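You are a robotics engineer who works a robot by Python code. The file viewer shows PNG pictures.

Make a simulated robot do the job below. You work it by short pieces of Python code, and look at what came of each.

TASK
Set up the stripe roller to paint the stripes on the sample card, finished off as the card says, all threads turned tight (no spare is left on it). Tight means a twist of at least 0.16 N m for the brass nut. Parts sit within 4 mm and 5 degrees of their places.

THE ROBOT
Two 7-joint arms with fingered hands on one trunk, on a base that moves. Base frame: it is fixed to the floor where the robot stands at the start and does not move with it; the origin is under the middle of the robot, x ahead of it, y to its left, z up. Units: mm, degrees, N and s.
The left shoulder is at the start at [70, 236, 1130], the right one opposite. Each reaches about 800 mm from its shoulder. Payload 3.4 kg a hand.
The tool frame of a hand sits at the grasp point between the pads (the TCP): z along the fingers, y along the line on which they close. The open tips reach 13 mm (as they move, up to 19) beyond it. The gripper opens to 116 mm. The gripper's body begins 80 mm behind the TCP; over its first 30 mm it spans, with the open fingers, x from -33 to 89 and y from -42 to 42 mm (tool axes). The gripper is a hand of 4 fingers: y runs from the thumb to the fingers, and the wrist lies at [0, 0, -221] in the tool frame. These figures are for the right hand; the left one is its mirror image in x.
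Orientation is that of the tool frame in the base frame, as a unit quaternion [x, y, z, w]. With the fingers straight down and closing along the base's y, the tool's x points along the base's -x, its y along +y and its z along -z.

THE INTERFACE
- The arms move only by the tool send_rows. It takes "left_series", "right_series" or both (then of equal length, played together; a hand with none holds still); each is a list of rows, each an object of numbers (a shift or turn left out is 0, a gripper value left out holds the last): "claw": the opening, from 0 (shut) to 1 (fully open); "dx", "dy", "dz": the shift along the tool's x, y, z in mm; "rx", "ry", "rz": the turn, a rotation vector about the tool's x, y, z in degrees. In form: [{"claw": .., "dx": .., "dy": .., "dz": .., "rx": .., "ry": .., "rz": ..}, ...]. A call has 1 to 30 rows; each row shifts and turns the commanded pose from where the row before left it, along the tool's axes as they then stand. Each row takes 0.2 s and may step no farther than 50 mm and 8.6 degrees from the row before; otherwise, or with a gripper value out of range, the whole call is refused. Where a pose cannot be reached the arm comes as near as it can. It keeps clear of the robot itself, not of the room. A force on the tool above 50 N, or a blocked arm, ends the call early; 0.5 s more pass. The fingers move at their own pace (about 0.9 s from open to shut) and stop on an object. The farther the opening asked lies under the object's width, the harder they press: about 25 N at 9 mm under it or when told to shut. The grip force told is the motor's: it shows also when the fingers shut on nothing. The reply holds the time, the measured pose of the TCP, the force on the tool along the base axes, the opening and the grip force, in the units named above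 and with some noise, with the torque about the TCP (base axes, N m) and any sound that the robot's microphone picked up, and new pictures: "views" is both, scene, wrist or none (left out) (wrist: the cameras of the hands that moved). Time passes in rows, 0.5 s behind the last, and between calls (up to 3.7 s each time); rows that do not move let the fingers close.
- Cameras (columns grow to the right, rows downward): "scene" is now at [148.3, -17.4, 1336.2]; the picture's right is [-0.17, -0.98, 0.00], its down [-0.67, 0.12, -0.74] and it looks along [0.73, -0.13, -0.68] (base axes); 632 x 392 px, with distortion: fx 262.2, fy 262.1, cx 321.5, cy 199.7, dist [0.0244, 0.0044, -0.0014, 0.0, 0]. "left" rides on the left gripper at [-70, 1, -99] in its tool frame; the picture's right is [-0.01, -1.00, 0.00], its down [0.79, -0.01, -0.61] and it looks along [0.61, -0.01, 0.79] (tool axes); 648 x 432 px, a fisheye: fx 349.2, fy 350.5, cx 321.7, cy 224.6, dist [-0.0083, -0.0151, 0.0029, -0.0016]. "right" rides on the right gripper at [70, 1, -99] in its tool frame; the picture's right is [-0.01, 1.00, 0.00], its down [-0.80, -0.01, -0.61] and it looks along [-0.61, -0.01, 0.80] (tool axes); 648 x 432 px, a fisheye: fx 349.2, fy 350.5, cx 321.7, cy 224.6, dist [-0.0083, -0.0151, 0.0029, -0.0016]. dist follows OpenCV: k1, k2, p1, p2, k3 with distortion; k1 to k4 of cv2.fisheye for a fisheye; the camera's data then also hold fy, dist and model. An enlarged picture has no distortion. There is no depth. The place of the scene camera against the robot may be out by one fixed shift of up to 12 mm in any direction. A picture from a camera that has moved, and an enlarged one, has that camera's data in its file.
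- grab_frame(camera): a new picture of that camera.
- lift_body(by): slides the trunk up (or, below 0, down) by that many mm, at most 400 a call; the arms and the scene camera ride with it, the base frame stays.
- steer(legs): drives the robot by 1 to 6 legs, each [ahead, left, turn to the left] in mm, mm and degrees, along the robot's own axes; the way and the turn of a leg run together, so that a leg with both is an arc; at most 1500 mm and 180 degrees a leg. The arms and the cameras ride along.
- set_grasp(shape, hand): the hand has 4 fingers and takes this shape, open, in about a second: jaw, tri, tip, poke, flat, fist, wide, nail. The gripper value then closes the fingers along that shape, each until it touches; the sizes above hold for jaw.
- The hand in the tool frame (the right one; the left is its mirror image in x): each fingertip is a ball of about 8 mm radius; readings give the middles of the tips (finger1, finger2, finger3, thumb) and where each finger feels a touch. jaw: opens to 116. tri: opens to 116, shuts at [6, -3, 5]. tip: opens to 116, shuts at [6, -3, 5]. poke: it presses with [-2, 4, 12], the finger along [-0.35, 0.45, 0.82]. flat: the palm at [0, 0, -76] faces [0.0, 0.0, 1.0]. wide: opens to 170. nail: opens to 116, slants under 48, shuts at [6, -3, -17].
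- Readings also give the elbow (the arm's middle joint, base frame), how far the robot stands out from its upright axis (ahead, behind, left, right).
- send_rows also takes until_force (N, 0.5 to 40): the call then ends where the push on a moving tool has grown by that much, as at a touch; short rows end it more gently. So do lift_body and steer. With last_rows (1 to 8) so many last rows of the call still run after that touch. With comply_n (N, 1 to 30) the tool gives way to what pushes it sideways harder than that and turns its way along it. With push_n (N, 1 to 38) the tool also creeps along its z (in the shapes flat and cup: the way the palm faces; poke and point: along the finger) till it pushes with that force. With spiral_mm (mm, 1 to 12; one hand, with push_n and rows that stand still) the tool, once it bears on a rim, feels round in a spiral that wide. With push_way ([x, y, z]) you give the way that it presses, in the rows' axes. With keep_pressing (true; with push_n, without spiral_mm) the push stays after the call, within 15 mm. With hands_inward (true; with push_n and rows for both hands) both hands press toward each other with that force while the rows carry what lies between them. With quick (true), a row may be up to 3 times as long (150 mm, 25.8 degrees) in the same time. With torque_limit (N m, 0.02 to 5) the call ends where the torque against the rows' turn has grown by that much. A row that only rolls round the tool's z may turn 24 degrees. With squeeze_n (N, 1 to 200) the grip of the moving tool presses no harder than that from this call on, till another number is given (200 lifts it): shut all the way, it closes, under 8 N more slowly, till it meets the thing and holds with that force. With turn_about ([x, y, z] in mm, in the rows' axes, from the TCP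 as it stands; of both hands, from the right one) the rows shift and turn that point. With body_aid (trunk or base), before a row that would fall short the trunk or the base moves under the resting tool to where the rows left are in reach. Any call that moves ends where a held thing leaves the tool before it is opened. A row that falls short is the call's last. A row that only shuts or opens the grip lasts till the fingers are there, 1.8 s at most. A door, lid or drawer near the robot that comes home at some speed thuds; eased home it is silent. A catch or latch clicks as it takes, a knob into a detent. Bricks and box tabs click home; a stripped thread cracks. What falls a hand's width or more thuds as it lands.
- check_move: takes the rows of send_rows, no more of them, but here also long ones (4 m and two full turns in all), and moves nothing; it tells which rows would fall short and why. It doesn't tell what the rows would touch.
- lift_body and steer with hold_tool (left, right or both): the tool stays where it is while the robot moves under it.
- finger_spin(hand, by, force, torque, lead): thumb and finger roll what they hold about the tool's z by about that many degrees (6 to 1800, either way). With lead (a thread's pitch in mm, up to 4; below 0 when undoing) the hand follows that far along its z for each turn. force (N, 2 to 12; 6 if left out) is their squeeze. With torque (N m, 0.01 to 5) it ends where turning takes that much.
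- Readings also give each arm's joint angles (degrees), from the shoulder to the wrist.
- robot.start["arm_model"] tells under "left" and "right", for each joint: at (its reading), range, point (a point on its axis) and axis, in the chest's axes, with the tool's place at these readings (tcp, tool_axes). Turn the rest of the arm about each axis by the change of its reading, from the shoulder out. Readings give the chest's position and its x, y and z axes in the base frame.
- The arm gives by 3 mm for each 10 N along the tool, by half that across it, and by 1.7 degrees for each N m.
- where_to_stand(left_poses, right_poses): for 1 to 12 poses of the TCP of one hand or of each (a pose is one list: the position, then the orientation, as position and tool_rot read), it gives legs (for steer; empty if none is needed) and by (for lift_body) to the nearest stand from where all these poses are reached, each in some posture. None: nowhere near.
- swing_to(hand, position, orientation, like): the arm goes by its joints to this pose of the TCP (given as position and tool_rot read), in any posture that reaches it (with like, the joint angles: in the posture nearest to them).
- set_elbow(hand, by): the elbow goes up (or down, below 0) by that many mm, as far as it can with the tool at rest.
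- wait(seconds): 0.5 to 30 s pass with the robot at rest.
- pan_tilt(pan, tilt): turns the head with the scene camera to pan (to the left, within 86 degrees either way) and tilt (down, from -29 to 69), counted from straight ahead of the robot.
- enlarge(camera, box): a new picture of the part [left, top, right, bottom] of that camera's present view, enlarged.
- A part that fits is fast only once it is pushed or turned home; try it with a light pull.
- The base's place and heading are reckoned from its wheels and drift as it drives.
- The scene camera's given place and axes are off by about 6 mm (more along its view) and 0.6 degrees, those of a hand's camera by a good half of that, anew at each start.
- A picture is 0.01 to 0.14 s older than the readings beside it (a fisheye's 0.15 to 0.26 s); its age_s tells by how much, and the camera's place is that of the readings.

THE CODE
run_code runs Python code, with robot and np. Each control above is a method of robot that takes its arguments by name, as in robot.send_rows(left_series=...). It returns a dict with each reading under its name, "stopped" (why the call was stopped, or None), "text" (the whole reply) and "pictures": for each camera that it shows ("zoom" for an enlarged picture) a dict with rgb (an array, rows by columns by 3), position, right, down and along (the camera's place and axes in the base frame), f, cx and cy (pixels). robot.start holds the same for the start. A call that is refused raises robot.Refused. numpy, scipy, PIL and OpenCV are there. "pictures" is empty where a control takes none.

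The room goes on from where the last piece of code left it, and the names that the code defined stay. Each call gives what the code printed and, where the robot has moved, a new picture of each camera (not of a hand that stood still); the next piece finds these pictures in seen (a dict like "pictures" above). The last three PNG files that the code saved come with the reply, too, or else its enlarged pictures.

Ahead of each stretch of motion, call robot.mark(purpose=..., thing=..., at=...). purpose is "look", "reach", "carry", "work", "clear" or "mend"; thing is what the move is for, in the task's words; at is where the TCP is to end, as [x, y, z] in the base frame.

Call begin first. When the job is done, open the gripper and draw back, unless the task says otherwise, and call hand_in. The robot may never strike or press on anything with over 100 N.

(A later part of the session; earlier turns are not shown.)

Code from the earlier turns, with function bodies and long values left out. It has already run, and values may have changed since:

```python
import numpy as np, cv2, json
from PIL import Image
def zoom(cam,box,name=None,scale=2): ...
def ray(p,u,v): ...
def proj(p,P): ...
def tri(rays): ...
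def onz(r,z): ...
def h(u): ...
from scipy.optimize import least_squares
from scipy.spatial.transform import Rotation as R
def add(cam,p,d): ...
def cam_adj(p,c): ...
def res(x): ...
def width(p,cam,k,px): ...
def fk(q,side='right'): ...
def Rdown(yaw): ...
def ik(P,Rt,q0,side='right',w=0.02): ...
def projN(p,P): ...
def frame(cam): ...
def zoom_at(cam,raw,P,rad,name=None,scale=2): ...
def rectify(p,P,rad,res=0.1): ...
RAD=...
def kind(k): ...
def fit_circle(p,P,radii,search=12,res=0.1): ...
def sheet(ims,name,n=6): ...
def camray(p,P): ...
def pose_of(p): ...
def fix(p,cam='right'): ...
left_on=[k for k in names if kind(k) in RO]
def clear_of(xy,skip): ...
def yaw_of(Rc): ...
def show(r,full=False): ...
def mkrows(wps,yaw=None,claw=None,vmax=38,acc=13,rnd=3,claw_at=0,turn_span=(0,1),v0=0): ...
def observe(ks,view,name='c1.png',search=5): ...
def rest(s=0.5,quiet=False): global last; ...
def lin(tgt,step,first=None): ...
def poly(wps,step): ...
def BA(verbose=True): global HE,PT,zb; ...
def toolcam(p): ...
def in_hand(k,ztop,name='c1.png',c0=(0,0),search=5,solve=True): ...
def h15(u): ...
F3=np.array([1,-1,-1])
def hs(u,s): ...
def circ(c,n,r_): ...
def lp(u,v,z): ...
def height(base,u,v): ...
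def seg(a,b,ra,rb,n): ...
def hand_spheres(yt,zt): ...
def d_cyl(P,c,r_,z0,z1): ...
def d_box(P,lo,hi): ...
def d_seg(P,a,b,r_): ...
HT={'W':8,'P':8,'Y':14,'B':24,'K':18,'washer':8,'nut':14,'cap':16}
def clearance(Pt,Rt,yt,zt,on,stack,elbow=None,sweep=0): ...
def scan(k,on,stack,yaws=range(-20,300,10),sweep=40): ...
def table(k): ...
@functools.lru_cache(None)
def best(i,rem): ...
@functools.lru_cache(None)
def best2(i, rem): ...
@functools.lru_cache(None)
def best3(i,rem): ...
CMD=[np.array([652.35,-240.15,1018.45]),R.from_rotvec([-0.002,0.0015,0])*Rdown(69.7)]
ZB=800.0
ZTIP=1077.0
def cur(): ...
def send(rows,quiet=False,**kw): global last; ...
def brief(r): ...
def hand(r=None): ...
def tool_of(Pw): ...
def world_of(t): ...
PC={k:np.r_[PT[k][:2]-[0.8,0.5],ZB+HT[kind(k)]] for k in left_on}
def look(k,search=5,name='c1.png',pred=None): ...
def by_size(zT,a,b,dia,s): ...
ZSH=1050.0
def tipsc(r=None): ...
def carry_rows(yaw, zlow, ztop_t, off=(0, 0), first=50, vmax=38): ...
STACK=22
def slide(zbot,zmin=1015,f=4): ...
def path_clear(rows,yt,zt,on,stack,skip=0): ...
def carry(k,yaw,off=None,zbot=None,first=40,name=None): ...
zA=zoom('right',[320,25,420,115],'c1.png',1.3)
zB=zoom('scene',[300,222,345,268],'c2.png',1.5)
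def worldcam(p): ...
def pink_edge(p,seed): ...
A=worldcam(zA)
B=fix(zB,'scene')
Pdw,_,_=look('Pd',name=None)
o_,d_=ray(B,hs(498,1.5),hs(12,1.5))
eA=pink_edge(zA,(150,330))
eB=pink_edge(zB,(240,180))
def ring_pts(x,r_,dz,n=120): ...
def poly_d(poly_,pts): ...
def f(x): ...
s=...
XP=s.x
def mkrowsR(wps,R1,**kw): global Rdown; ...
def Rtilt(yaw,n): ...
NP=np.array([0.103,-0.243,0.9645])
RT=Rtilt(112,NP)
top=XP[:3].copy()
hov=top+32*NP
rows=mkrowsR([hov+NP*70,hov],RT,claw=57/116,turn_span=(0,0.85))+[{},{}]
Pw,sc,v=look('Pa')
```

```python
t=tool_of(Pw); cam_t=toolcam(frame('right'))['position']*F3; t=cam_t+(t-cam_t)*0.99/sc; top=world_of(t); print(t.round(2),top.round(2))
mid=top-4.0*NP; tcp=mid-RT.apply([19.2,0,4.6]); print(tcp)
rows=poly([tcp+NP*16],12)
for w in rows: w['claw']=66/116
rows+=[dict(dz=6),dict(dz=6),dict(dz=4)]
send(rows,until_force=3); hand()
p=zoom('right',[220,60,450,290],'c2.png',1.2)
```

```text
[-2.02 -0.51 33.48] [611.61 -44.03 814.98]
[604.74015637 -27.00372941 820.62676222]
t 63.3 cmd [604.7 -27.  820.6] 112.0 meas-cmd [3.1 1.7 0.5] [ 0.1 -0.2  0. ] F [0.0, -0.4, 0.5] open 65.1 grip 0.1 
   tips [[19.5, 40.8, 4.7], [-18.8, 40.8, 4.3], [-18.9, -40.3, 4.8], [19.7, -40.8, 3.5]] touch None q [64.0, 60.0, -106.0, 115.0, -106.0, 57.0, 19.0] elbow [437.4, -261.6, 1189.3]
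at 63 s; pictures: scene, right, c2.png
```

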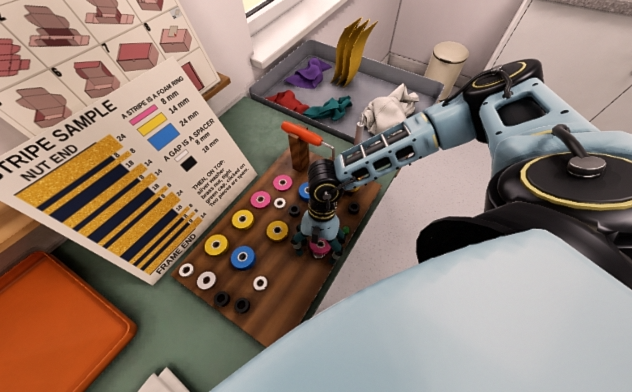

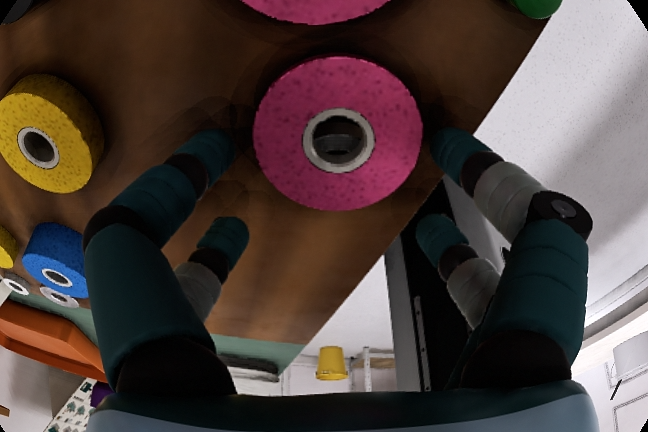

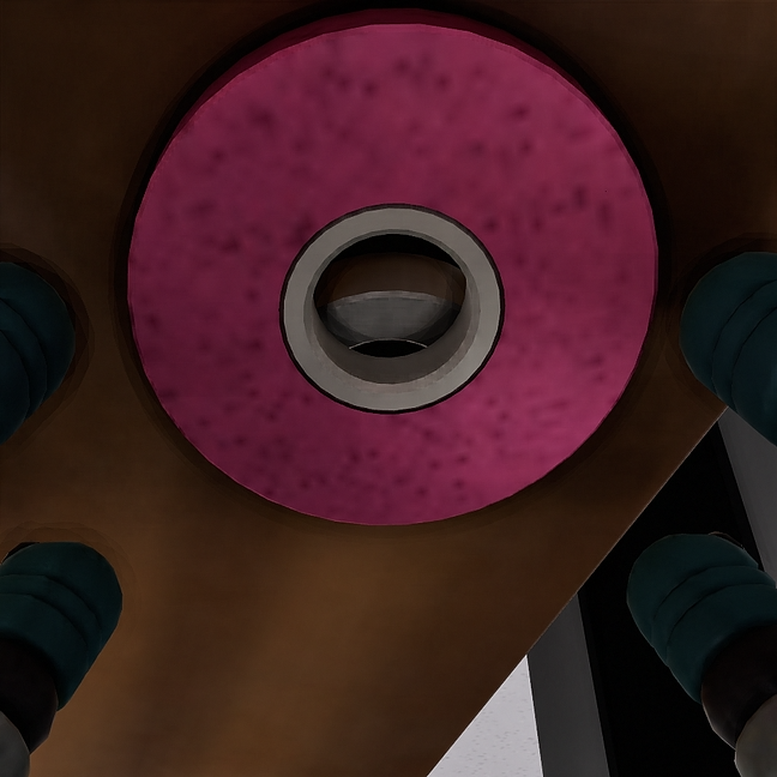

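```python
RAD['P']=RAD['Y']=RAD['B']=[11.6,27.7]
def in_hand(k,ztop,name='c1.png',c0=(0,0),search=4,sc0=1.0):
    raw=toolcam(frame('right')); P=np.array([c0[0],-c0[1],-ztop]); rad=RAD[kind(k)]
    z=toolcam(zoom_at('right',raw,P,max(rad)+7)); c,sc,v,im=fit_circle(z,P,rad,search=search)
    c2=z['position']+(c-z['position'])*sc0/sc
    if name: Image.fromarray(np.hstack([cv2.resize(im,(400,400)),cv2.resize(z['rgb'],(400,400),interpolation=cv2.INTER_AREA)])).save(name)
    print('in hand',k,(c*F3).round(2),'scale',round(sc,3),'by size',(c2*F3).round(2),'score',round(float(v),2))
    return c*F3,c2*F3
ih=in_hand('Pa',0.6,c0=(19,0))
_=look('Pd',name=None)
```

```text
in hand Pa [22.3  1.1  0.6] scale 0.97 by size [20.9   1.26  3.7 ] score 1.21
look Pd [ 641.1 -103.8  807.8] d [-2.7 -2.1] scale 0.964 score 0.73
at 63 s; pictures: c1.png
```

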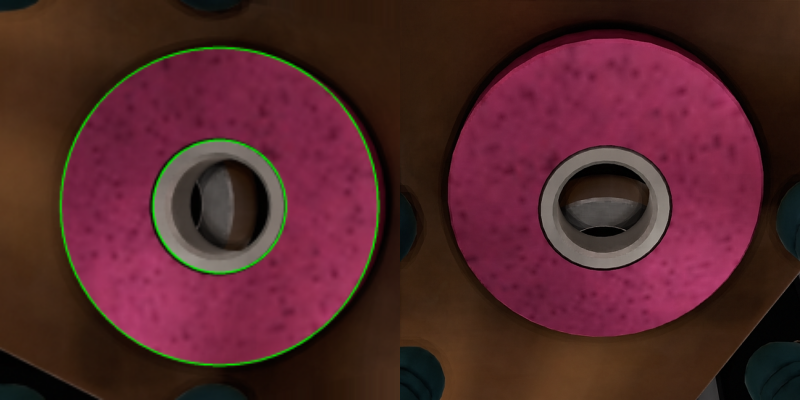

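```python
send([dict(dx=1.7,dy=1.2,dz=1.2),dict(dz=1.0),dict(dz=0.8)],until_force=2.5); hand()
send([dict(claw=0),{},{}],squeeze_n=6); hand()
ih=in_hand('Pa',1.0,c0=(19,0))
```

```text
t 64.3 cmd [603.9 -28.2 817.3] 112.0 meas-cmd [2.1 2.2 1.2] [ 0.1 -0.2  0. ] F [-0.8, 0.4, 2.2] open 65.1 grip 0.0 
   tips [[19.5, 40.8, 4.7], [-18.8, 40.8, 4.3], [-18.9, -40.3, 4.8], [19.7, -40.8, 3.5]] touch [[22.2, 44.9, 13.9], None, None, None] q [63.0, 60.0, -106.0, 115.0, -106.0, 56.0, 18.0] elbow [436.3, -260.5, 1188.0]
t 65.5 cmd [603.9 -28.2 817.3] 112.0 meas-cmd [2.1 2.1 1.4] [ 0.  -0.3  0.2] F [0.15, 0.09, 2.41] open 46.8 grip 0.1 
   tips [[18.9, 33.9, 5.0], [-18.4, 26.1, 5.2], [-19.1, -26.1, 5.1], [18.8, -33.9, 4.1]] touch [[22.2, 35.4, 10.4], None, None, [22.5, -34.0, 9.2]] q [63.0, 60.0, -106.0, 115.0, -106.0, 56.0, 19.0] elbow [436.3, -260.5, 1188.0]
in hand Pa [18.75  0.85  1.  ] scale 1.021 by size [19.75  0.75 -1.07] score 1.14
at 66 s; pictures: scene, right, c1.png
```

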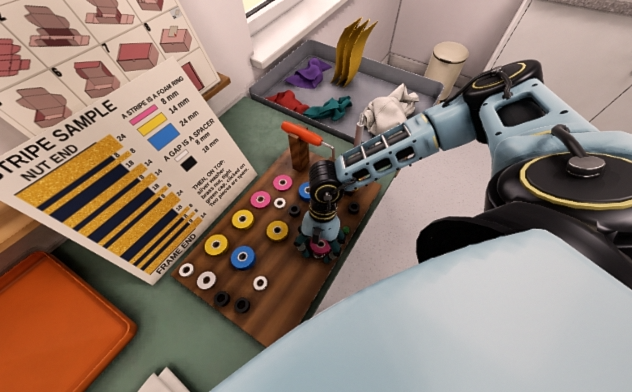

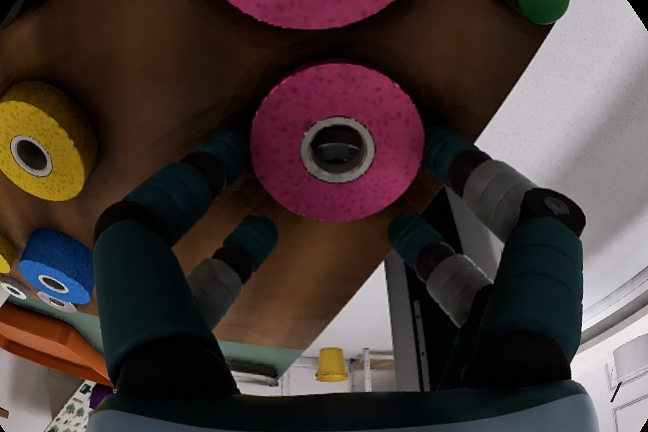

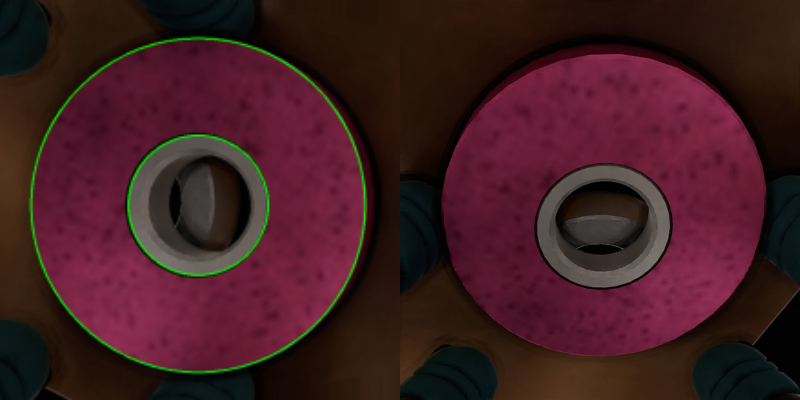

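```python
send([dict(claw=0),{},{}]); hand()
ih=in_hand('Pa',0.5,c0=(19,0),name='c2.png')
```

```text
t 66.8 cmd [603.9 -28.2 817.3] 112.0 meas-cmd [2.1 2.1 1.4] [ 0.  -0.3  0.2] F [-0.35, -0.2, 2.35] open 35.1 grip 1.5 
   tips [[18.9, 33.9, 5.0], [-19.3, 7.4, 5.4], [-18.5, -8.4, 5.7], [18.8, -33.9, 4.1]] touch [[22.2, 35.1, 10.1], None, None, [22.2, -34.5, 11.2]] q [63.0, 60.0, -106.0, 115.0, -106.0, 56.0, 19.0] elbow [436.3, -260.5, 1188.0]
in hand Pa [19.05  0.55  0.5 ] scale 1.015 by size [19.77  0.48 -0.98] score 1.14
at 67 s; pictures: scene, right, c2.png
```

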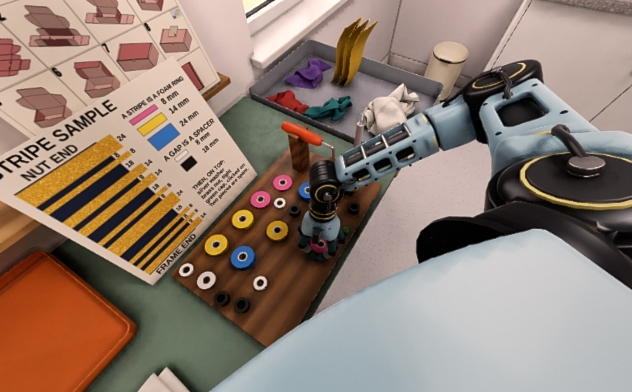

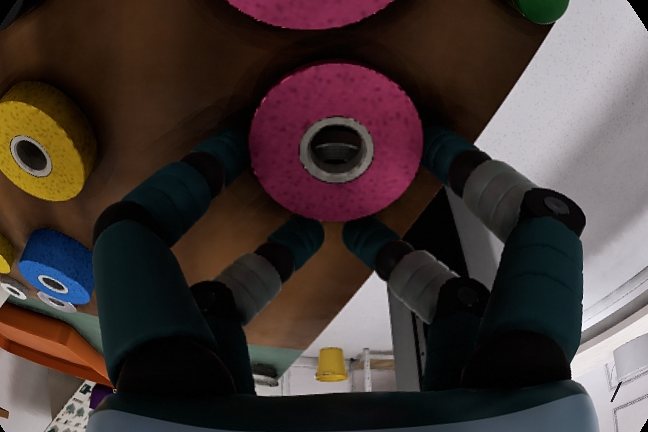

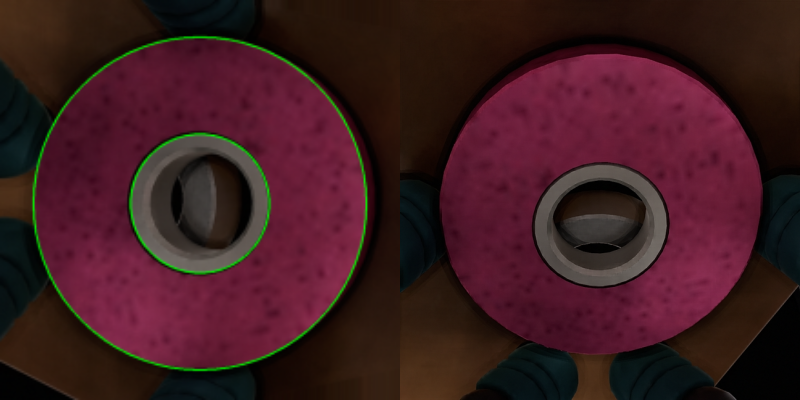

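```python
send([dict(claw=0),{},dict(dz=-4),dict(dz=-8),dict(dz=-8),{},{},{}]); hand()
ih=in_hand('Pa',0.0,c0=(19,0),name='c2.png')
zB=zoom('scene',[295,205,355,270],'c3.png',1.5)
```

```text
t 68.5 cmd [606.  -33.1 836.6] 112.0 meas-cmd [ 0.9  2.5 -0.2] [ 0.1 -0.2  0. ] F [0.0, -0.03, 0.15] open 33.1 grip 2.9 
   tips [[18.8, 33.2, 4.8], [-19.6, 6.2, 4.4], [-18.4, -6.8, 3.5], [18.3, -33.4, 4.8]] touch [[18.3, 27.9, 5.2], None, None, [19.0, -27.2, 5.7]] q [65.0, 62.0, -105.0, 118.0, -104.0, 58.0, 18.0] elbow [429.9, -265.5, 1194.9]
in hand Pa [19.2   0.55  0.  ] scale 1.009 by size [19.63  0.51 -0.89] score 1.08
at 69 s; pictures: scene, right, c2.png, c3.png
```

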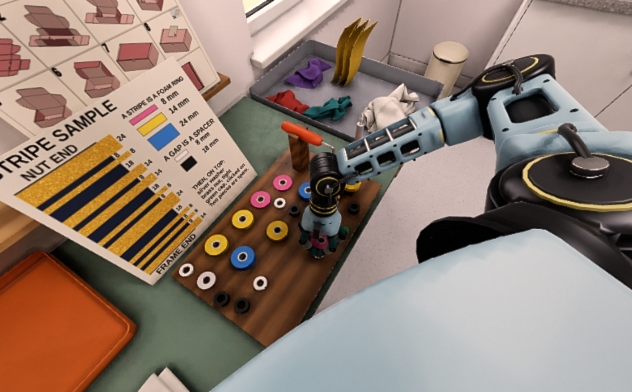

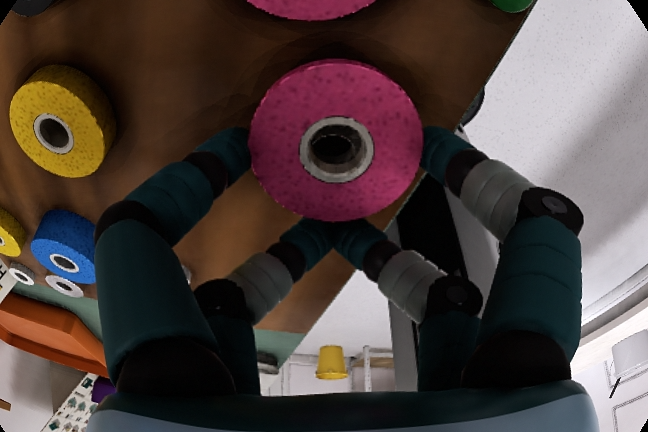

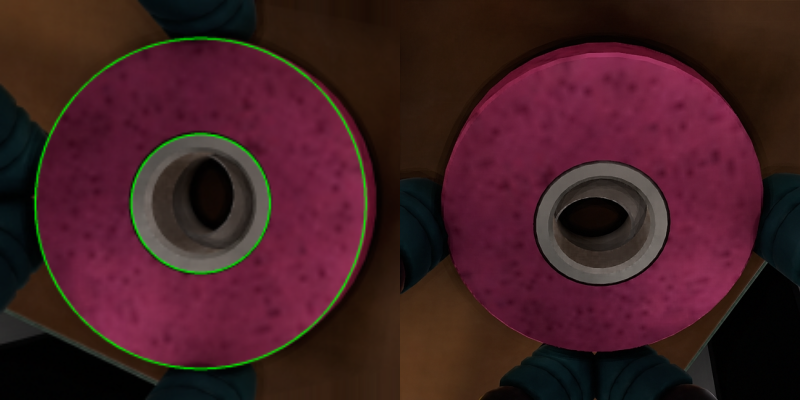

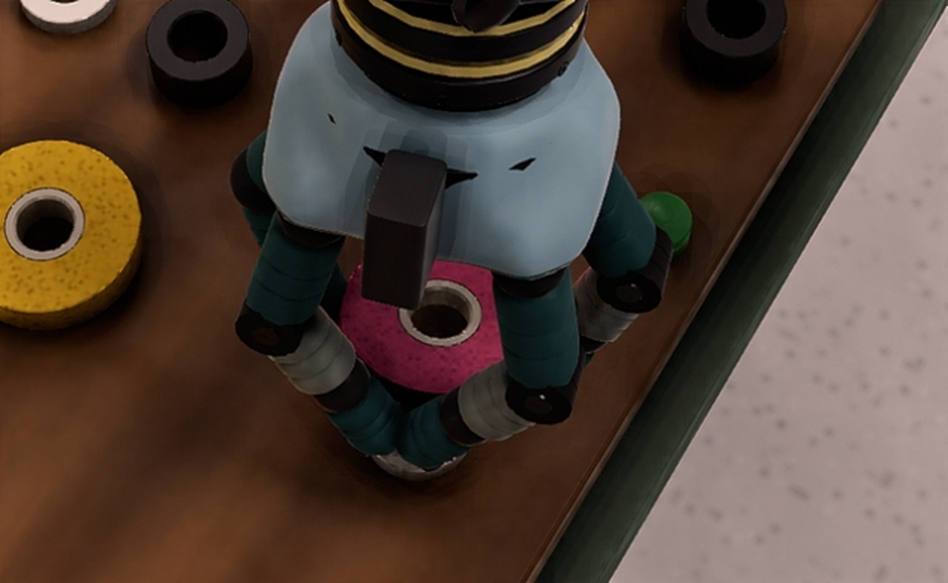

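```python
off=(19.4,0.1); yaw=70
rows,xy,zo=carry_rows(yaw,13.5,0,off=off,first=40)
zl_=ZTIP-0.5
rows+=[dict(dz=float(v)) for v in np.array([.25,.35,.28,.12])*(zo-zl_)]+[{}]
print(len(rows),path_clear(rows[:-5],34,5,[j for j in left_on if j not in('Pa',)],STACK,skip=1))
robot.mark(purpose='carry',thing='pink 8 mm foam ring',at=[float(xy[0]),float(xy[1]),1015])
send(rows); hand(); left_on.remove('Pa')
ih=in_hand('Pa',-0.5,c0=(19,0),name='c2.png')
zc=zoom('right',[290,100,390,200],'c1.png',1.2)
```

```text
19 (20.2, 'shaft', [650.0, -205.0, 1107.0])
t 73.0 cmd [ 658.7 -221.5 1076.5] 70.0 meas-cmd [-0.6  0.6 -0.4] [ 0.1 -0.1  0. ] F [0.0, 0.3, 0.6] open 32.8 grip 3.1 
   tips [[18.8, 33.2, 4.8], [-19.6, 6.2, 4.4], [-18.9, -6.2, 3.4], [18.3, -33.4, 4.8]] touch [[18.3, 28.0, 5.6], None, None, [19.3, -26.7, 5.0]] q [88.0, 80.0, -82.0, 114.0, -88.0, 95.0, 37.0] elbow [360.4, -283.3, 1268.3]
Traceback (most recent call last):
  File "code58", line 7, in <module>
    send(rows); hand(); left_on.remove('Pa')
                        ~~~~~~~~~~~~~~^^^^^^
ValueError: list.remove(x): x not in list
at 73 s; pictures: scene, right
```

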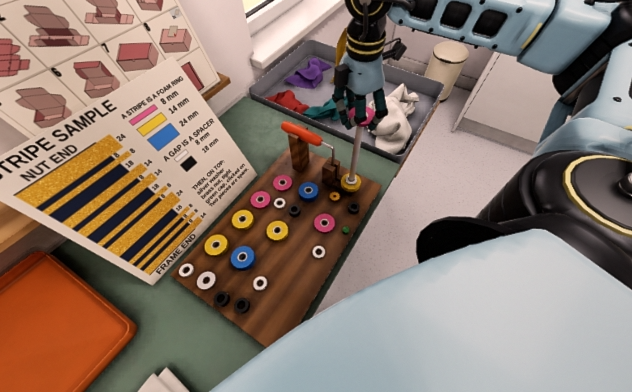

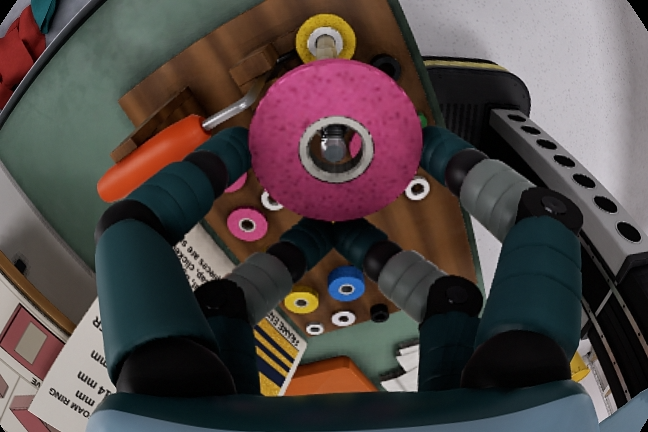

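```python
ih=in_hand('Pa',-0.5,c0=(19,0),name=None)
rows=[dict(dy=-0.7,dz=5)]+[dict(dz=5)]*11
send(rows,until_force=4); hand()
zc3=zoom('right',[250,100,420,390],'c2.png',1)
```

```text
in hand Pa [19.55  0.4  -0.5 ] scale 1.003 by size [19.69  0.39 -0.8 ] score 1.13
t 76.0 cmd [ 659.4 -221.7 1016.5] 70.0 meas-cmd [ 1.2  1.3 -1. ] [ 0.1 -0.1 -0. ] F [-0.4, -0.4, 0.6] open 32.7 grip 3.2 
   tips [[18.8, 33.2, 4.8], [-19.6, 6.2, 4.4], [-18.9, -6.2, 3.4], [18.3, -33.4, 4.8]] touch [[18.7, 28.4, 4.1], None, None, [19.5, -25.7, 5.9]] q [82.0, 80.0, -87.0, 114.0, -93.0, 86.0, 38.0] elbow [359.8, -281.4, 1259.9]
at 76 s; pictures: scene, right, c2.png
```

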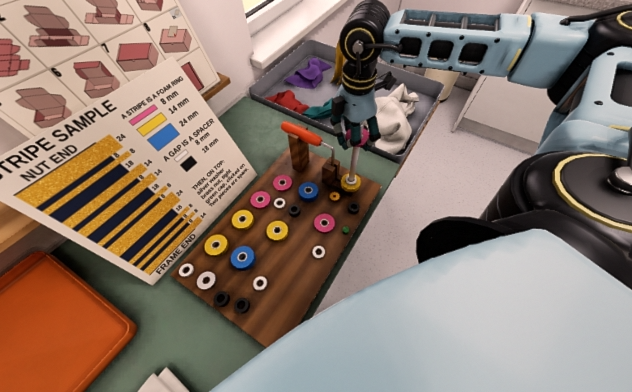

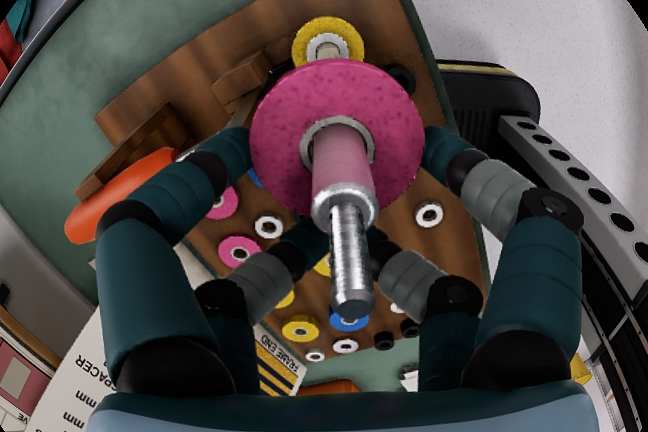

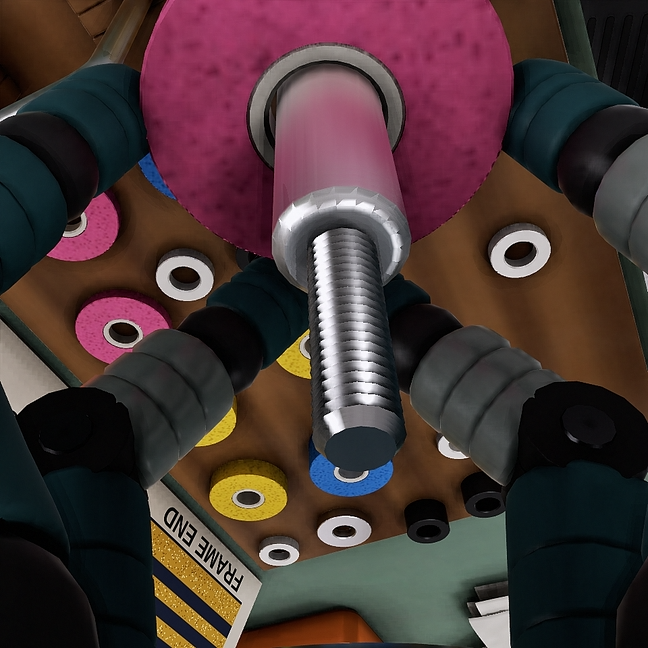

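```python
SHC=np.array([652.0,-239.8]); STACK=30
robot.mark(purpose='clear',thing='pink 8 mm foam ring',at=[659,-222,1016])
last=robot.set_grasp(shape='nail',hand='right'); brief(last)
def approach(k,yaw,opening,zh,name,zend,back=105,side=-1,mid=None,turn_span=(0.2,0.9),yt=None,zt=-16):
    P0,Rc=cur(); tg=np.r_[PC[k][:2],zh]; away=Rc.apply([side,0,0]); a=P0+away*back+[0,0,10]
    u=(a-tg)[:2]; u=u/max(np.linalg.norm(u),1)
    wps=[a]+([mid] if mid is not None else [])+[np.r_[tg[:2]+u*10,zh+75],tg]
    rows=mkrows(wps,yaw=yaw,claw=opening/116,claw_at=0.33,turn_span=turn_span)+[{},{}]
    c=path_clear(rows,yt or opening/2+7,zt,left_on,STACK,skip=4); print('rows',len(rows),'clear',c); assert c[0]>3
    robot.mark(purpose='reach',thing=name,at=[float(tg[0]),float(tg[1]),float(zend)])
    send(rows); hand()
    return look(k)
k='Wd'; Pw,sc,v=approach(k,40,21,815,'white 8 mm spacer',792,back=95)
```

```text
t 76.9 cmd [ 659.4 -221.7 1016.5] 70.0 meas-cmd [ 0.9  1.4 -0.5] [ 0.1 -0.1  0. ] F [0.1, -0.3, 0.1] open 114.9 grip 0.0 
    {'heard': 'thud'}
rows 14 clear (15.2, 'Wd', [610.0, -25.0, 815.0])
t 80.6 cmd [606.8 -27.1 815. ] 40.0 meas-cmd [1.7 2.  0.1] [ 0.1 -0.2 -0. ] F [-0.04, 0.13, 0.08] open 21.3 grip 0.0 
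   tips [[19.1, 18.2, -17.0], [-18.8, 18.7, -17.2], [-19.0, -18.9, -17.4], [19.1, -17.3, -17.7]] touch None q [62.0, 55.0, -107.0, 121.0, -128.0, 66.0, 111.0] elbow [452.1, -250.5, 1174.0]
look Wd [603.9 -30.4 808. ] d [-2.9 -3.3] scale 1.0 score 0.86
at 81 s; pictures: scene, right, c1.png
```

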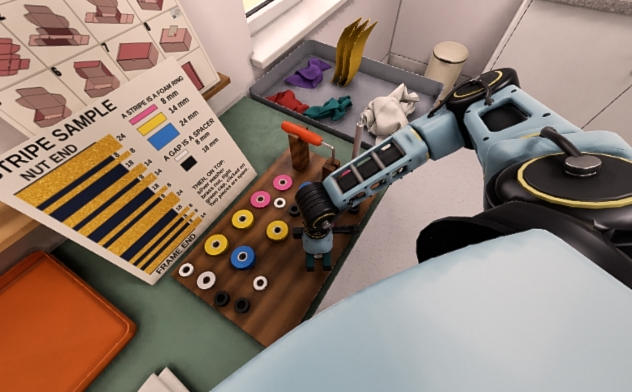

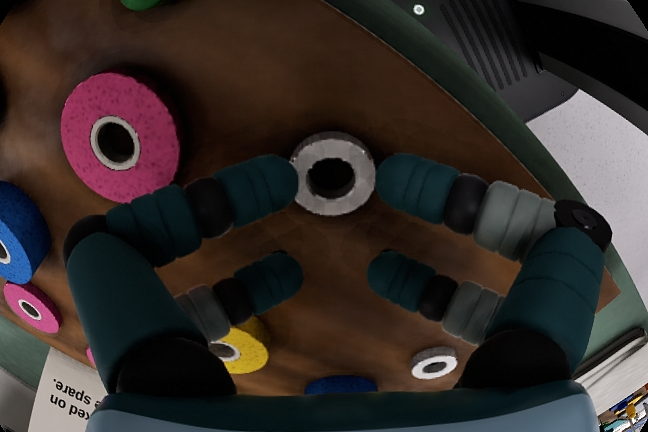

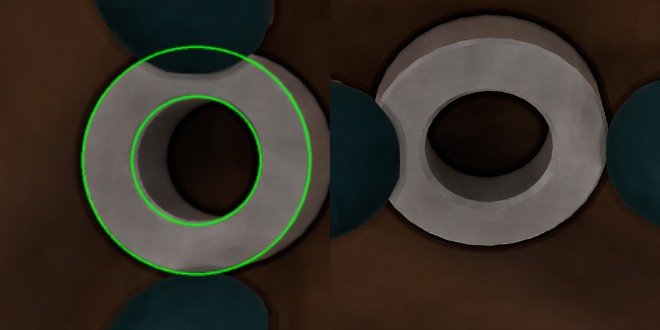

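```python
def grip(Pw,zfloor,dz=1.2,sq=7,zmid=None):
    P0,_=cur(); zmid=P0[2]-7 if zmid is None else zmid
    send(poly([[Pw[0],Pw[1],zmid],[Pw[0],Pw[1],zfloor]],5),until_force=3); zt=CMD[0][2]; hand()
    send([dict(claw=0,dz=dz),{},{}],squeeze_n=sq); hand(); return zt
zt_=grip(Pw,786)
p=zoom('right',[270,150,400,300],'c1.png',0.8)
```

```text
t 82.7 cmd [603.9 -30.4 791.6] 40.0 meas-cmd [0.5 3.5 0. ] [ 0.1 -0.2 -0. ] F [-1.2, 0.2, 0.4] open 20.6 grip 0.1 | STOP stopped in row 7 (right hand): the force on the tool changed by as muc
   tips [[19.2, 18.5, -17.4], [-18.8, 18.7, -17.2], [-19.0, -18.9, -17.4], [18.7, -19.6, -16.9]] touch [None, None, None, [23.6, -15.9, -7.1]] q [59.0, 54.0, -108.0, 118.0, -131.0, 64.0, 110.0] elbow [450.8, -245.7, 1164.9]
t 83.9 cmd [603.9 -30.4 790.4] 40.0 meas-cmd [0.8 3.7 0.7] [ 0.1 -0.2 -0. ] F [0.18, -0.15, 2.1] open 4.5 grip 5.3 
   tips [[19.3, 11.4, -17.5], [-19.7, 12.7, -18.3], [-19.4, -10.6, -17.9], [18.5, -7.8, -17.4]] touch [[13.7, 7.8, -17.3], [-13.0, 10.5, -17.3], [-13.8, -7.1, -15.7], [12.0, -4.2, -16.1]] q [59.0, 54.0, -108.0, 118.0, -130.0, 64.0, 110.0] elbow [451.7, -245.5, 1164.9]
at 84 s; pictures: scene, right, c1.png
```

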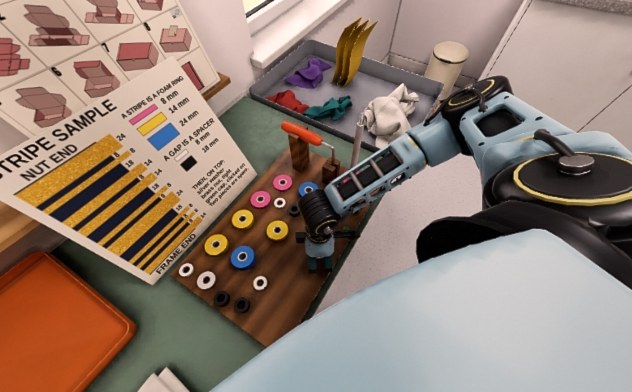

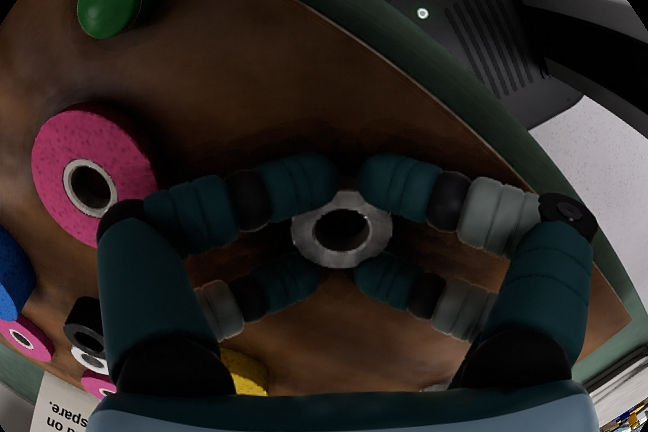

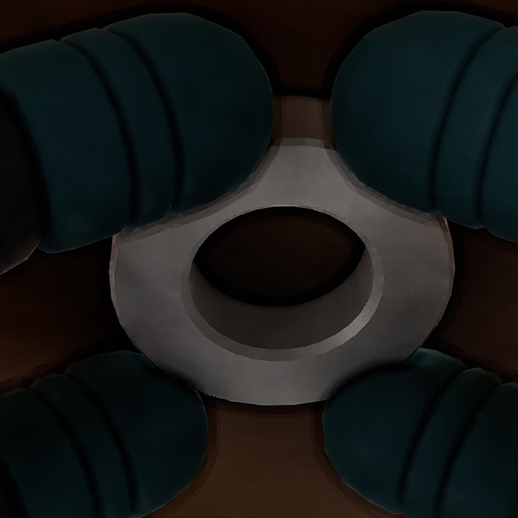

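```python
def tip_centre(r=None):
    t=np.array((r or last)['right_fingertips']); ya,yb=(t[0,1]-t[3,1])/2,(t[1,1]-t[2,1])/2
    return np.array([(ya*ya-yb*yb)/76*(1 if ya<20 else 0.5),t[:,1].mean()])
def held(): 
    t=last.get('right_touch'); return bool(t) and sum(a is not None for a in t)>=2 and not last['stopped']
def carry(k,yaw,off=None,zbot=None,first=35,name=None,wps=None,turn_span=(0.15,0.9),vmax=40,chk=True):
    t=tipsc(); off=tip_centre() if off is None else off
    zbot=CMD[0][2]-ZB if zbot is None else zbot
    P0,Rc=cur(); xy=SHC-Rdown(yaw).apply([off[0],off[1],0])[:2]; zo=ZTIP+max(zbot,t[2]+10)+12
    u=P0[:2]-xy; Ld=np.linalg.norm(u); u/=Ld
    wps=wps or [P0+[0,0,first],np.r_[xy+u*min(125,Ld),zo-12]]
    rows=mkrows(wps+[np.r_[xy+u*45,zo+2],np.r_[xy,zo]],yaw=yaw,acc=10,vmax=vmax,turn_span=turn_span)
    zl_=max(ZSH+5,ZB+27.5+STACK+7)+zbot
    rows+=[dict(dz=float(v)) for v in np.array([.25,.35,.28,.12])*(zo-zl_)]
    c=path_clear(rows[:-4],abs(last['right_fingertips'][0][1]),t[2],[j for j in left_on if j!=k],STACK,skip=2); print('rows',len(rows),'clear',c,'off',np.round(off,2))
    assert (c[0]>3 or not chk) and len(rows)<=30
    robot.mark(purpose='carry',thing=name,at=[float(xy[0]),float(xy[1]),float(max(1016,ZB+27.5+STACK+zbot))])
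    send(rows); hand()
    if k in left_on: left_on.remove(k)
    return zbot
def slide(zbot,off=None,zmin=1016,f=4,extra=1.0):
    off=tip_centre() if off is None else off
    z=max(zmin,ZB+27.5+STACK+zbot+extra); P0,Rc=cur(); xy=SHC-Rc.apply([off[0],off[1],0])[:2]
    send(poly([[xy[0],xy[1],P0[2]-2],[xy[0],xy[1],z]],5),until_force=f); hand()
zbot=carry(k,45,zbot=-8.0,name='white 8 mm spacer')
if held(): slide(zbot)
```

```text
rows 19 clear (12.8, 'shaft', [650.0, -226.0, 1082.0]) off [-0.57  1.43]
t 88.8 cmd [ 652.6 -241.2 1047. ] 45.0 meas-cmd [1.1 1.1 0.8] [ 0.1  0.  -0.2] F [1.0, -0.4, 0.2] open 3.6 grip 4.5 
   tips [[18.5, 10.5, -17.9], [-19.5, 11.6, -18.2], [-19.2, -9.4, -18.9], [19.0, -6.9, -17.9]] touch [[13.7, 6.3, -13.3], [-13.7, 9.5, -11.3], [-13.9, -6.0, -10.3], [14.2, -4.2, -13.8]] q [84.0, 83.0, -83.0, 113.0, -90.0, 91.0, 59.0] elbow [349.1, -284.9, 1265.0]
t 90.7 cmd [ 652.7 -241.1 1016. ] 45.0 meas-cmd [-0.2  1.7 -0.6] [ 0.1  0.  -0.2] F [0.1, 1.3, 1.3] open 3.6 grip 5.0 
   tips [[18.5, 10.5, -17.9], [-19.5, 11.6, -18.2], [-19.2, -9.4, -18.9], [19.0, -6.9, -17.9]] touch [[13.7, 7.4, -12.1], [-14.0, 8.8, -11.2], [-13.9, -5.9, -10.4], [14.6, -3.6, -12.4]] q [81.0, 82.0, -85.0, 113.0, -93.0, 86.0, 59.0] elbow [349.5, -281.7, 1259.8]
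at 91 s; pictures: scene, right
```

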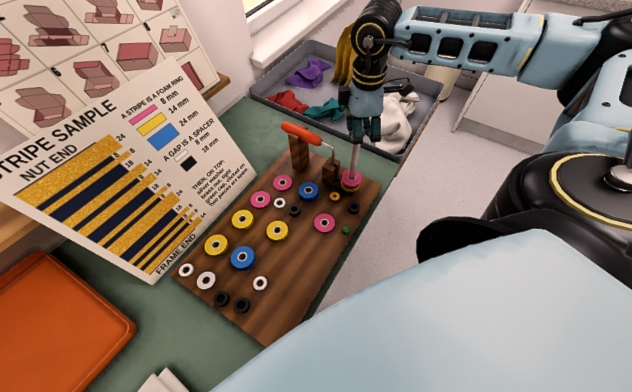

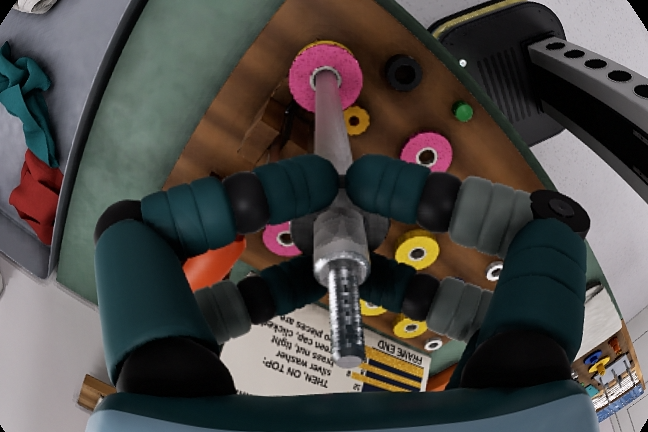

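```python
def release(k,name,opening=53):
    global STACK
    robot.mark(purpose='clear',thing=name,at=[float(v) for v in CMD[0]])
    send([dict(claw=opening/116),{}]); STACK+=HT[kind(k)]
release(k,'white 8 mm spacer')
PC['Pd']=np.array([642.3,-103.6,808.]); k='Pd'
print({y:(round(v[0],1),v[1]) for y,v in scan(k,left_on,STACK,yaws=range(0,70,10),sweep=150).items()})
P0,Rc=cur(); tg=np.r_[PC[k][:2],820]
rows=mkrows([P0+Rc.apply([-75,0,-10]),[tg[0]+22,tg[1]-8,985],[tg[0],tg[1],900],tg],yaw=25,turn_span=(0.1,0.6))+[{},{}]
c=path_clear(rows,33,-10,left_on,STACK,skip=3); print(len(rows),c); assert c[0]>5
robot.mark(purpose='reach',thing='pink 8 mm foam ring',at=[float(tg[0]),float(tg[1]),797])
send(rows); hand(); Pw,sc,v=look(k)
```

```text
t 92.1 cmd [ 652.7 -241.1 1016. ] 45.0 meas-cmd [-0.3  1.6 -0.5] [ 0.1  0.  -0.2] F [-0.19, 0.08, 0.03] open 53.2 grip 0.1 
    {'heard': 'thud'}
{0: (np.float64(9.0), 'nut'), 10: (np.float64(10.9), 'nut'), 20: (np.float64(12.6), 'nut'), 30: (np.float64(9.3), 'Bb'), 40: (np.float64(4.8), 'Bb'), 50: (np.float64(4.2), 'Bb'), 60: (np.float64(6.1), 'cap')}
14 (14.4, 'Pd', [645.0, -103.0, 820.0])
t 95.0 cmd [ 642.3 -103.6  820. ] 25.0 meas-cmd [-0.2  2.7 -0.4] [ 0.2 -0.4 -0.3] F [0.33, 0.38, -0.24] open 53.2 grip 0.1 
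   tips [[19.3, 32.0, -10.2], [-18.9, 33.5, -9.5], [-19.4, -33.1, -9.4], [18.7, -31.8, -10.3]] touch None q [64.0, 62.0, -103.0, 113.0, -118.0, 63.0, 109.0] elbow [429.9, -264.7, 1190.7]
look Pd [ 641.1 -106.6  808. ] d [-1.2 -3. ] scale 0.985 score 1.19
at 95 s; pictures: scene, right, c1.png
```

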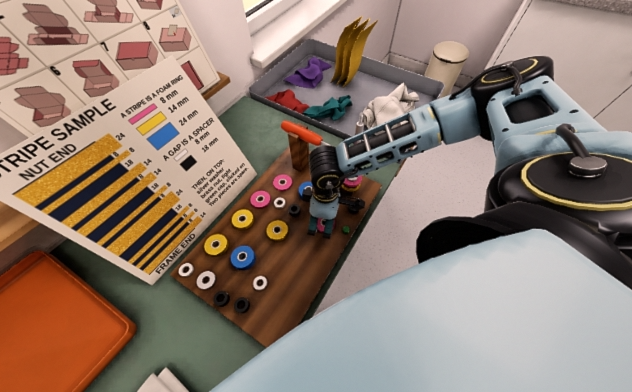

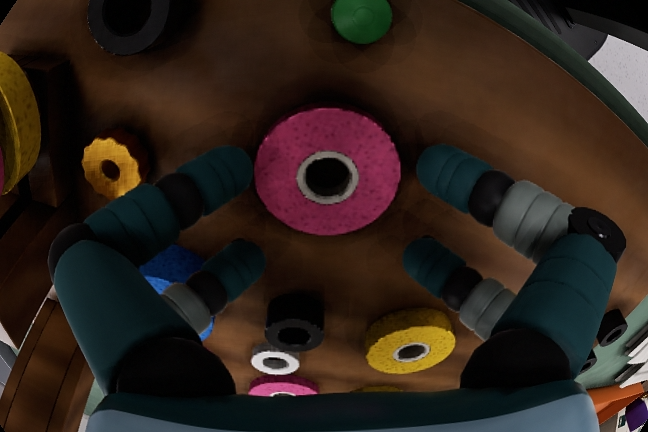

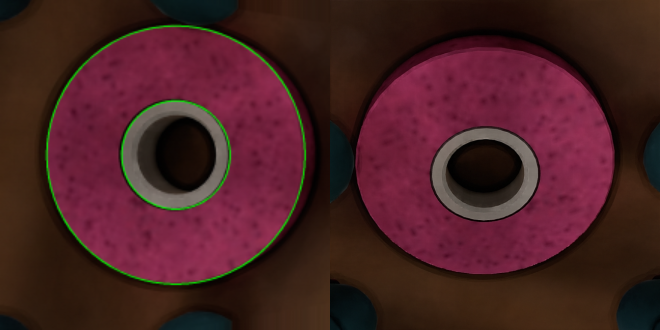

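```python
def refine(Pw,sc,sc0=0.995,w=0.7):
    t=tool_of(Pw); cam_t=np.array([67.5,-3.7,-99.6]); return world_of(cam_t+(t-cam_t)*(1+w*(sc0/sc-1)))
Pw=refine(Pw,sc); print(Pw)
zt_=grip(Pw,793,dz=2.0,sq=7)
ih=in_hand(k,CMD[0][2]-808,name=None)
robot.mark(purpose='carry',thing='pink 8 mm foam ring',at=[652,-240,1016])
send([dict(dz=-4),dict(dz=-8),{}]); hand(); ih=in_hand(k,-12,name=None)
for i in range(3):
    last=robot.wait(seconds=1.0); print(last['clock'],last['stopped'],last['right_opening'],last['right_grasp_force']); hand(); ih=in_hand(k,-12,name='c1.png')
```

```text
[ 641.56062405 -106.36039706  807.20695564]
t 97.0 cmd [ 641.6 -106.4  799.8] 25.0 meas-cmd [1.8 1.9 0. ] [ 0.1 -0.4 -0.3] F [-0.4, -0.4, -0.7] open 52.9 grip 0.0 | STOP stopped in row 6 (right hand): the force on the tool changed by as muc
   tips [[19.2, 33.4, -10.2], [-18.9, 33.5, -9.5], [-19.4, -33.1, -9.4], [18.7, -31.8, -10.3]] touch None q [62.0, 60.0, -103.0, 110.0, -120.0, 60.0, 108.0] elbow [433.9, -259.2, 1186.0]
t 98.2 cmd [ 641.6 -106.4  797.8] 25.0 meas-cmd [ 2.1  2.4 -0.8] [ 0.2 -0.5 -0.3] F [-0.25, -0.38, 2.76] open 36.8 grip 7.0 
   tips [[19.0, 23.4, -17.5], [-19.4, 24.7, -16.2], [-18.1, -25.4, -16.7], [19.1, -24.4, -16.5]] touch [[14.9, 22.8, -7.7], [-14.4, 24.0, -8.5], [-15.4, -23.1, -8.9], [13.5, -24.0, -8.7]] q [61.0, 60.0, -103.0, 109.0, -120.0, 60.0, 108.0] elbow [434.9, -263.0, 1181.2]
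in hand Pd [ -0.65  -0.4  -10.2 ] scale 0.985 by size [-1.69 -0.34 -8.84] score 0.98
t 99.1 cmd [ 641.6 -106.4  809.8] 25.0 meas-cmd [-1.2  1.9 -0.6] [ 0.1 -0.6 -0.3] F [0.5, 0.9, -0.2] open 35.8 grip 4.9 
   tips [[19.5, 24.6, -16.8], [-19.4, 24.7, -16.2], [-18.1, -25.4, -16.7], [19.1, -24.4, -16.5]] touch [[14.7, 23.0, -8.7], [-14.4, 23.7, -7.1], [-14.8, -23.3, -8.2], [14.2, -22.4, -9.4]] q [62.0, 61.0, -103.0, 112.0, -119.0, 61.0, 108.0] elbow [426.1, -261.5, 1189.8]
in hand Pd [  0.75  -0.35 -12.  ] scale 0.961 by size [-1.96 -0.2  -8.44] score 0.89
100.1 None 35.8 4.7
   tips [[19.5, 24.6, -16.8], [-19.4, 24.7, -16.2], [-18.1, -25.4, -16.7], [19.1, -24.4, -16.5]] touch [[14.8, 22.7, -7.9], [-13.8, 24.1, -7.5], [-14.7, -23.2, -7.3], [14.2, -23.2, -9.3]] q [62.0, 61.0, -103.0, 111.0, -119.0, 61.0, 108.0] elbow [430.0, -264.5, 1189.3]
in hand Pd [  1.1   -0.15 -12.  ] scale 0.967 by size [-1.17 -0.01 -9.01] score 0.8
101.1 None 35.8 4.9
   tips [[19.5, 24.6, -16.8], [-19.4, 24.7, -16.2], [-18.1, -25.4, -16.7], [19.1, -24.4, -16.5]] touch [[15.7, 23.9, -7.7], [-14.2, 24.2, -7.8], [-14.8, -23.5, -8.8], [14.3, -23.1, -9.2]] q [62.0, 61.0, -103.0, 111.0, -119.0, 61.0, 108.0] elbow [430.0, -264.5, 1189.3]
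in hand Pd [  1.1   -0.15 -12.  ] scale 0.967 by size [-1.17 -0.01 -9.01] score 0.82
102.1 None 36.2 5.0
   tips [[19.5, 24.6, -16.8], [-19.4, 24.7, -16.2], [-18.1, -25.4, -16.7], [19.1, -24.4, -16.5]] touch [[14.5, 22.9, -9.3], [-14.3, 23.9, -8.0], [-15.2, -22.7, -6.8], [13.4, -24.0, -9.1]] q [62.0, 61.0, -103.0, 111.0, -119.0, 61.0, 108.0] elbow [430.0, -264.5, 1189.3]
in hand Pd [  1.1   -0.15 -12.  ] scale 0.964 by size [-1.38 -0.   -8.73] score 0.81
at 102 s; pictures: scene, right, c1.png
```

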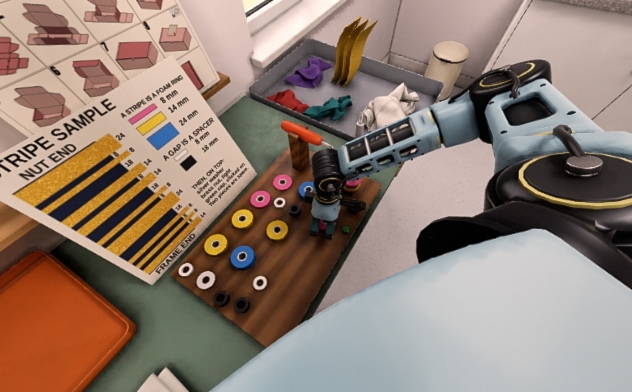

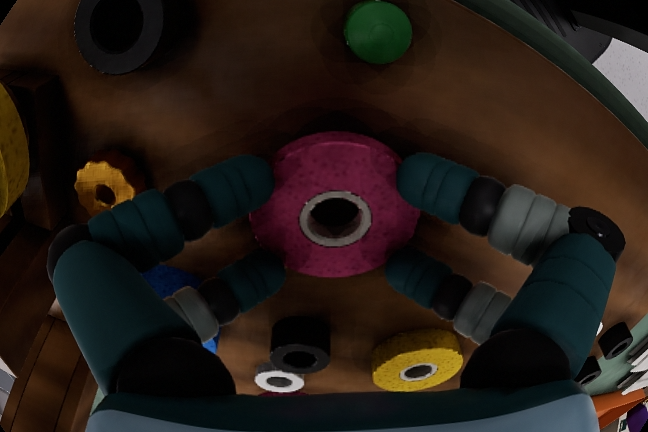

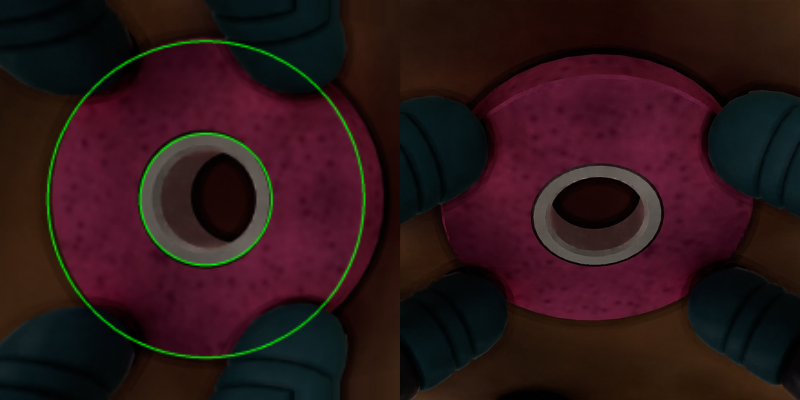

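```python
P0,_=cur()
zbot=carry(k,25,zbot=-2.3,name='pink 8 mm foam ring',wps=[P0+[0,0,120],[P0[0]+2,P0[1]-15,1072]],vmax=34)
if held():
    ih=in_hand(k,-12,name='c1.png'); slide(zbot)
```

```text
rows 19 clear (16.9, 'shaft', [649.0, -203.0, 1087.0]) off [-0.18 -0.12]
t 106.3 cmd [ 651.8 -239.8 1052.7] 25.0 meas-cmd [ 0.6  1.1 -0.5] [ 0.  -0.1 -0.2] F [0.5, 0.2, 0.9] open 34.7 grip 4.7 
   tips [[19.1, 22.8, -16.8], [-19.4, 24.7, -16.2], [-18.1, -25.4, -16.7], [18.3, -23.8, -17.0]] touch [[14.4, 22.2, -9.5], [-13.6, 24.0, -7.0], [-13.9, -25.1, -6.7], [14.1, -24.0, -8.7]] q [85.0, 83.0, -83.0, 113.0, -90.0, 92.0, 79.0] elbow [347.3, -282.0, 1266.5]
in hand Pd [  0.9   -0.75 -12.  ] scale 0.958 by size [-2.02 -0.6  -8.16] score 0.73
t 108.4 cmd [ 651.3 -239.7 1016. ] 25.0 meas-cmd [-0.   2.4 -0.5] [ 0.2 -0.2 -0.2] F [-0.8, -1.1, 0.7] open 34.7 grip 5.2 
   tips [[19.1, 22.8, -16.8], [-19.4, 24.7, -16.2], [-18.1, -25.4, -16.7], [18.3, -23.8, -17.0]] touch [[14.2, 22.1, -8.9], [-14.7, 23.6, -7.2], [-14.3, -25.0, -6.9], [13.6, -23.9, -8.0]] q [81.0, 83.0, -85.0, 113.0, -93.0, 86.0, 79.0] elbow [345.5, -280.6, 1256.5]
at 108 s; pictures: scene, right, c1.png
```

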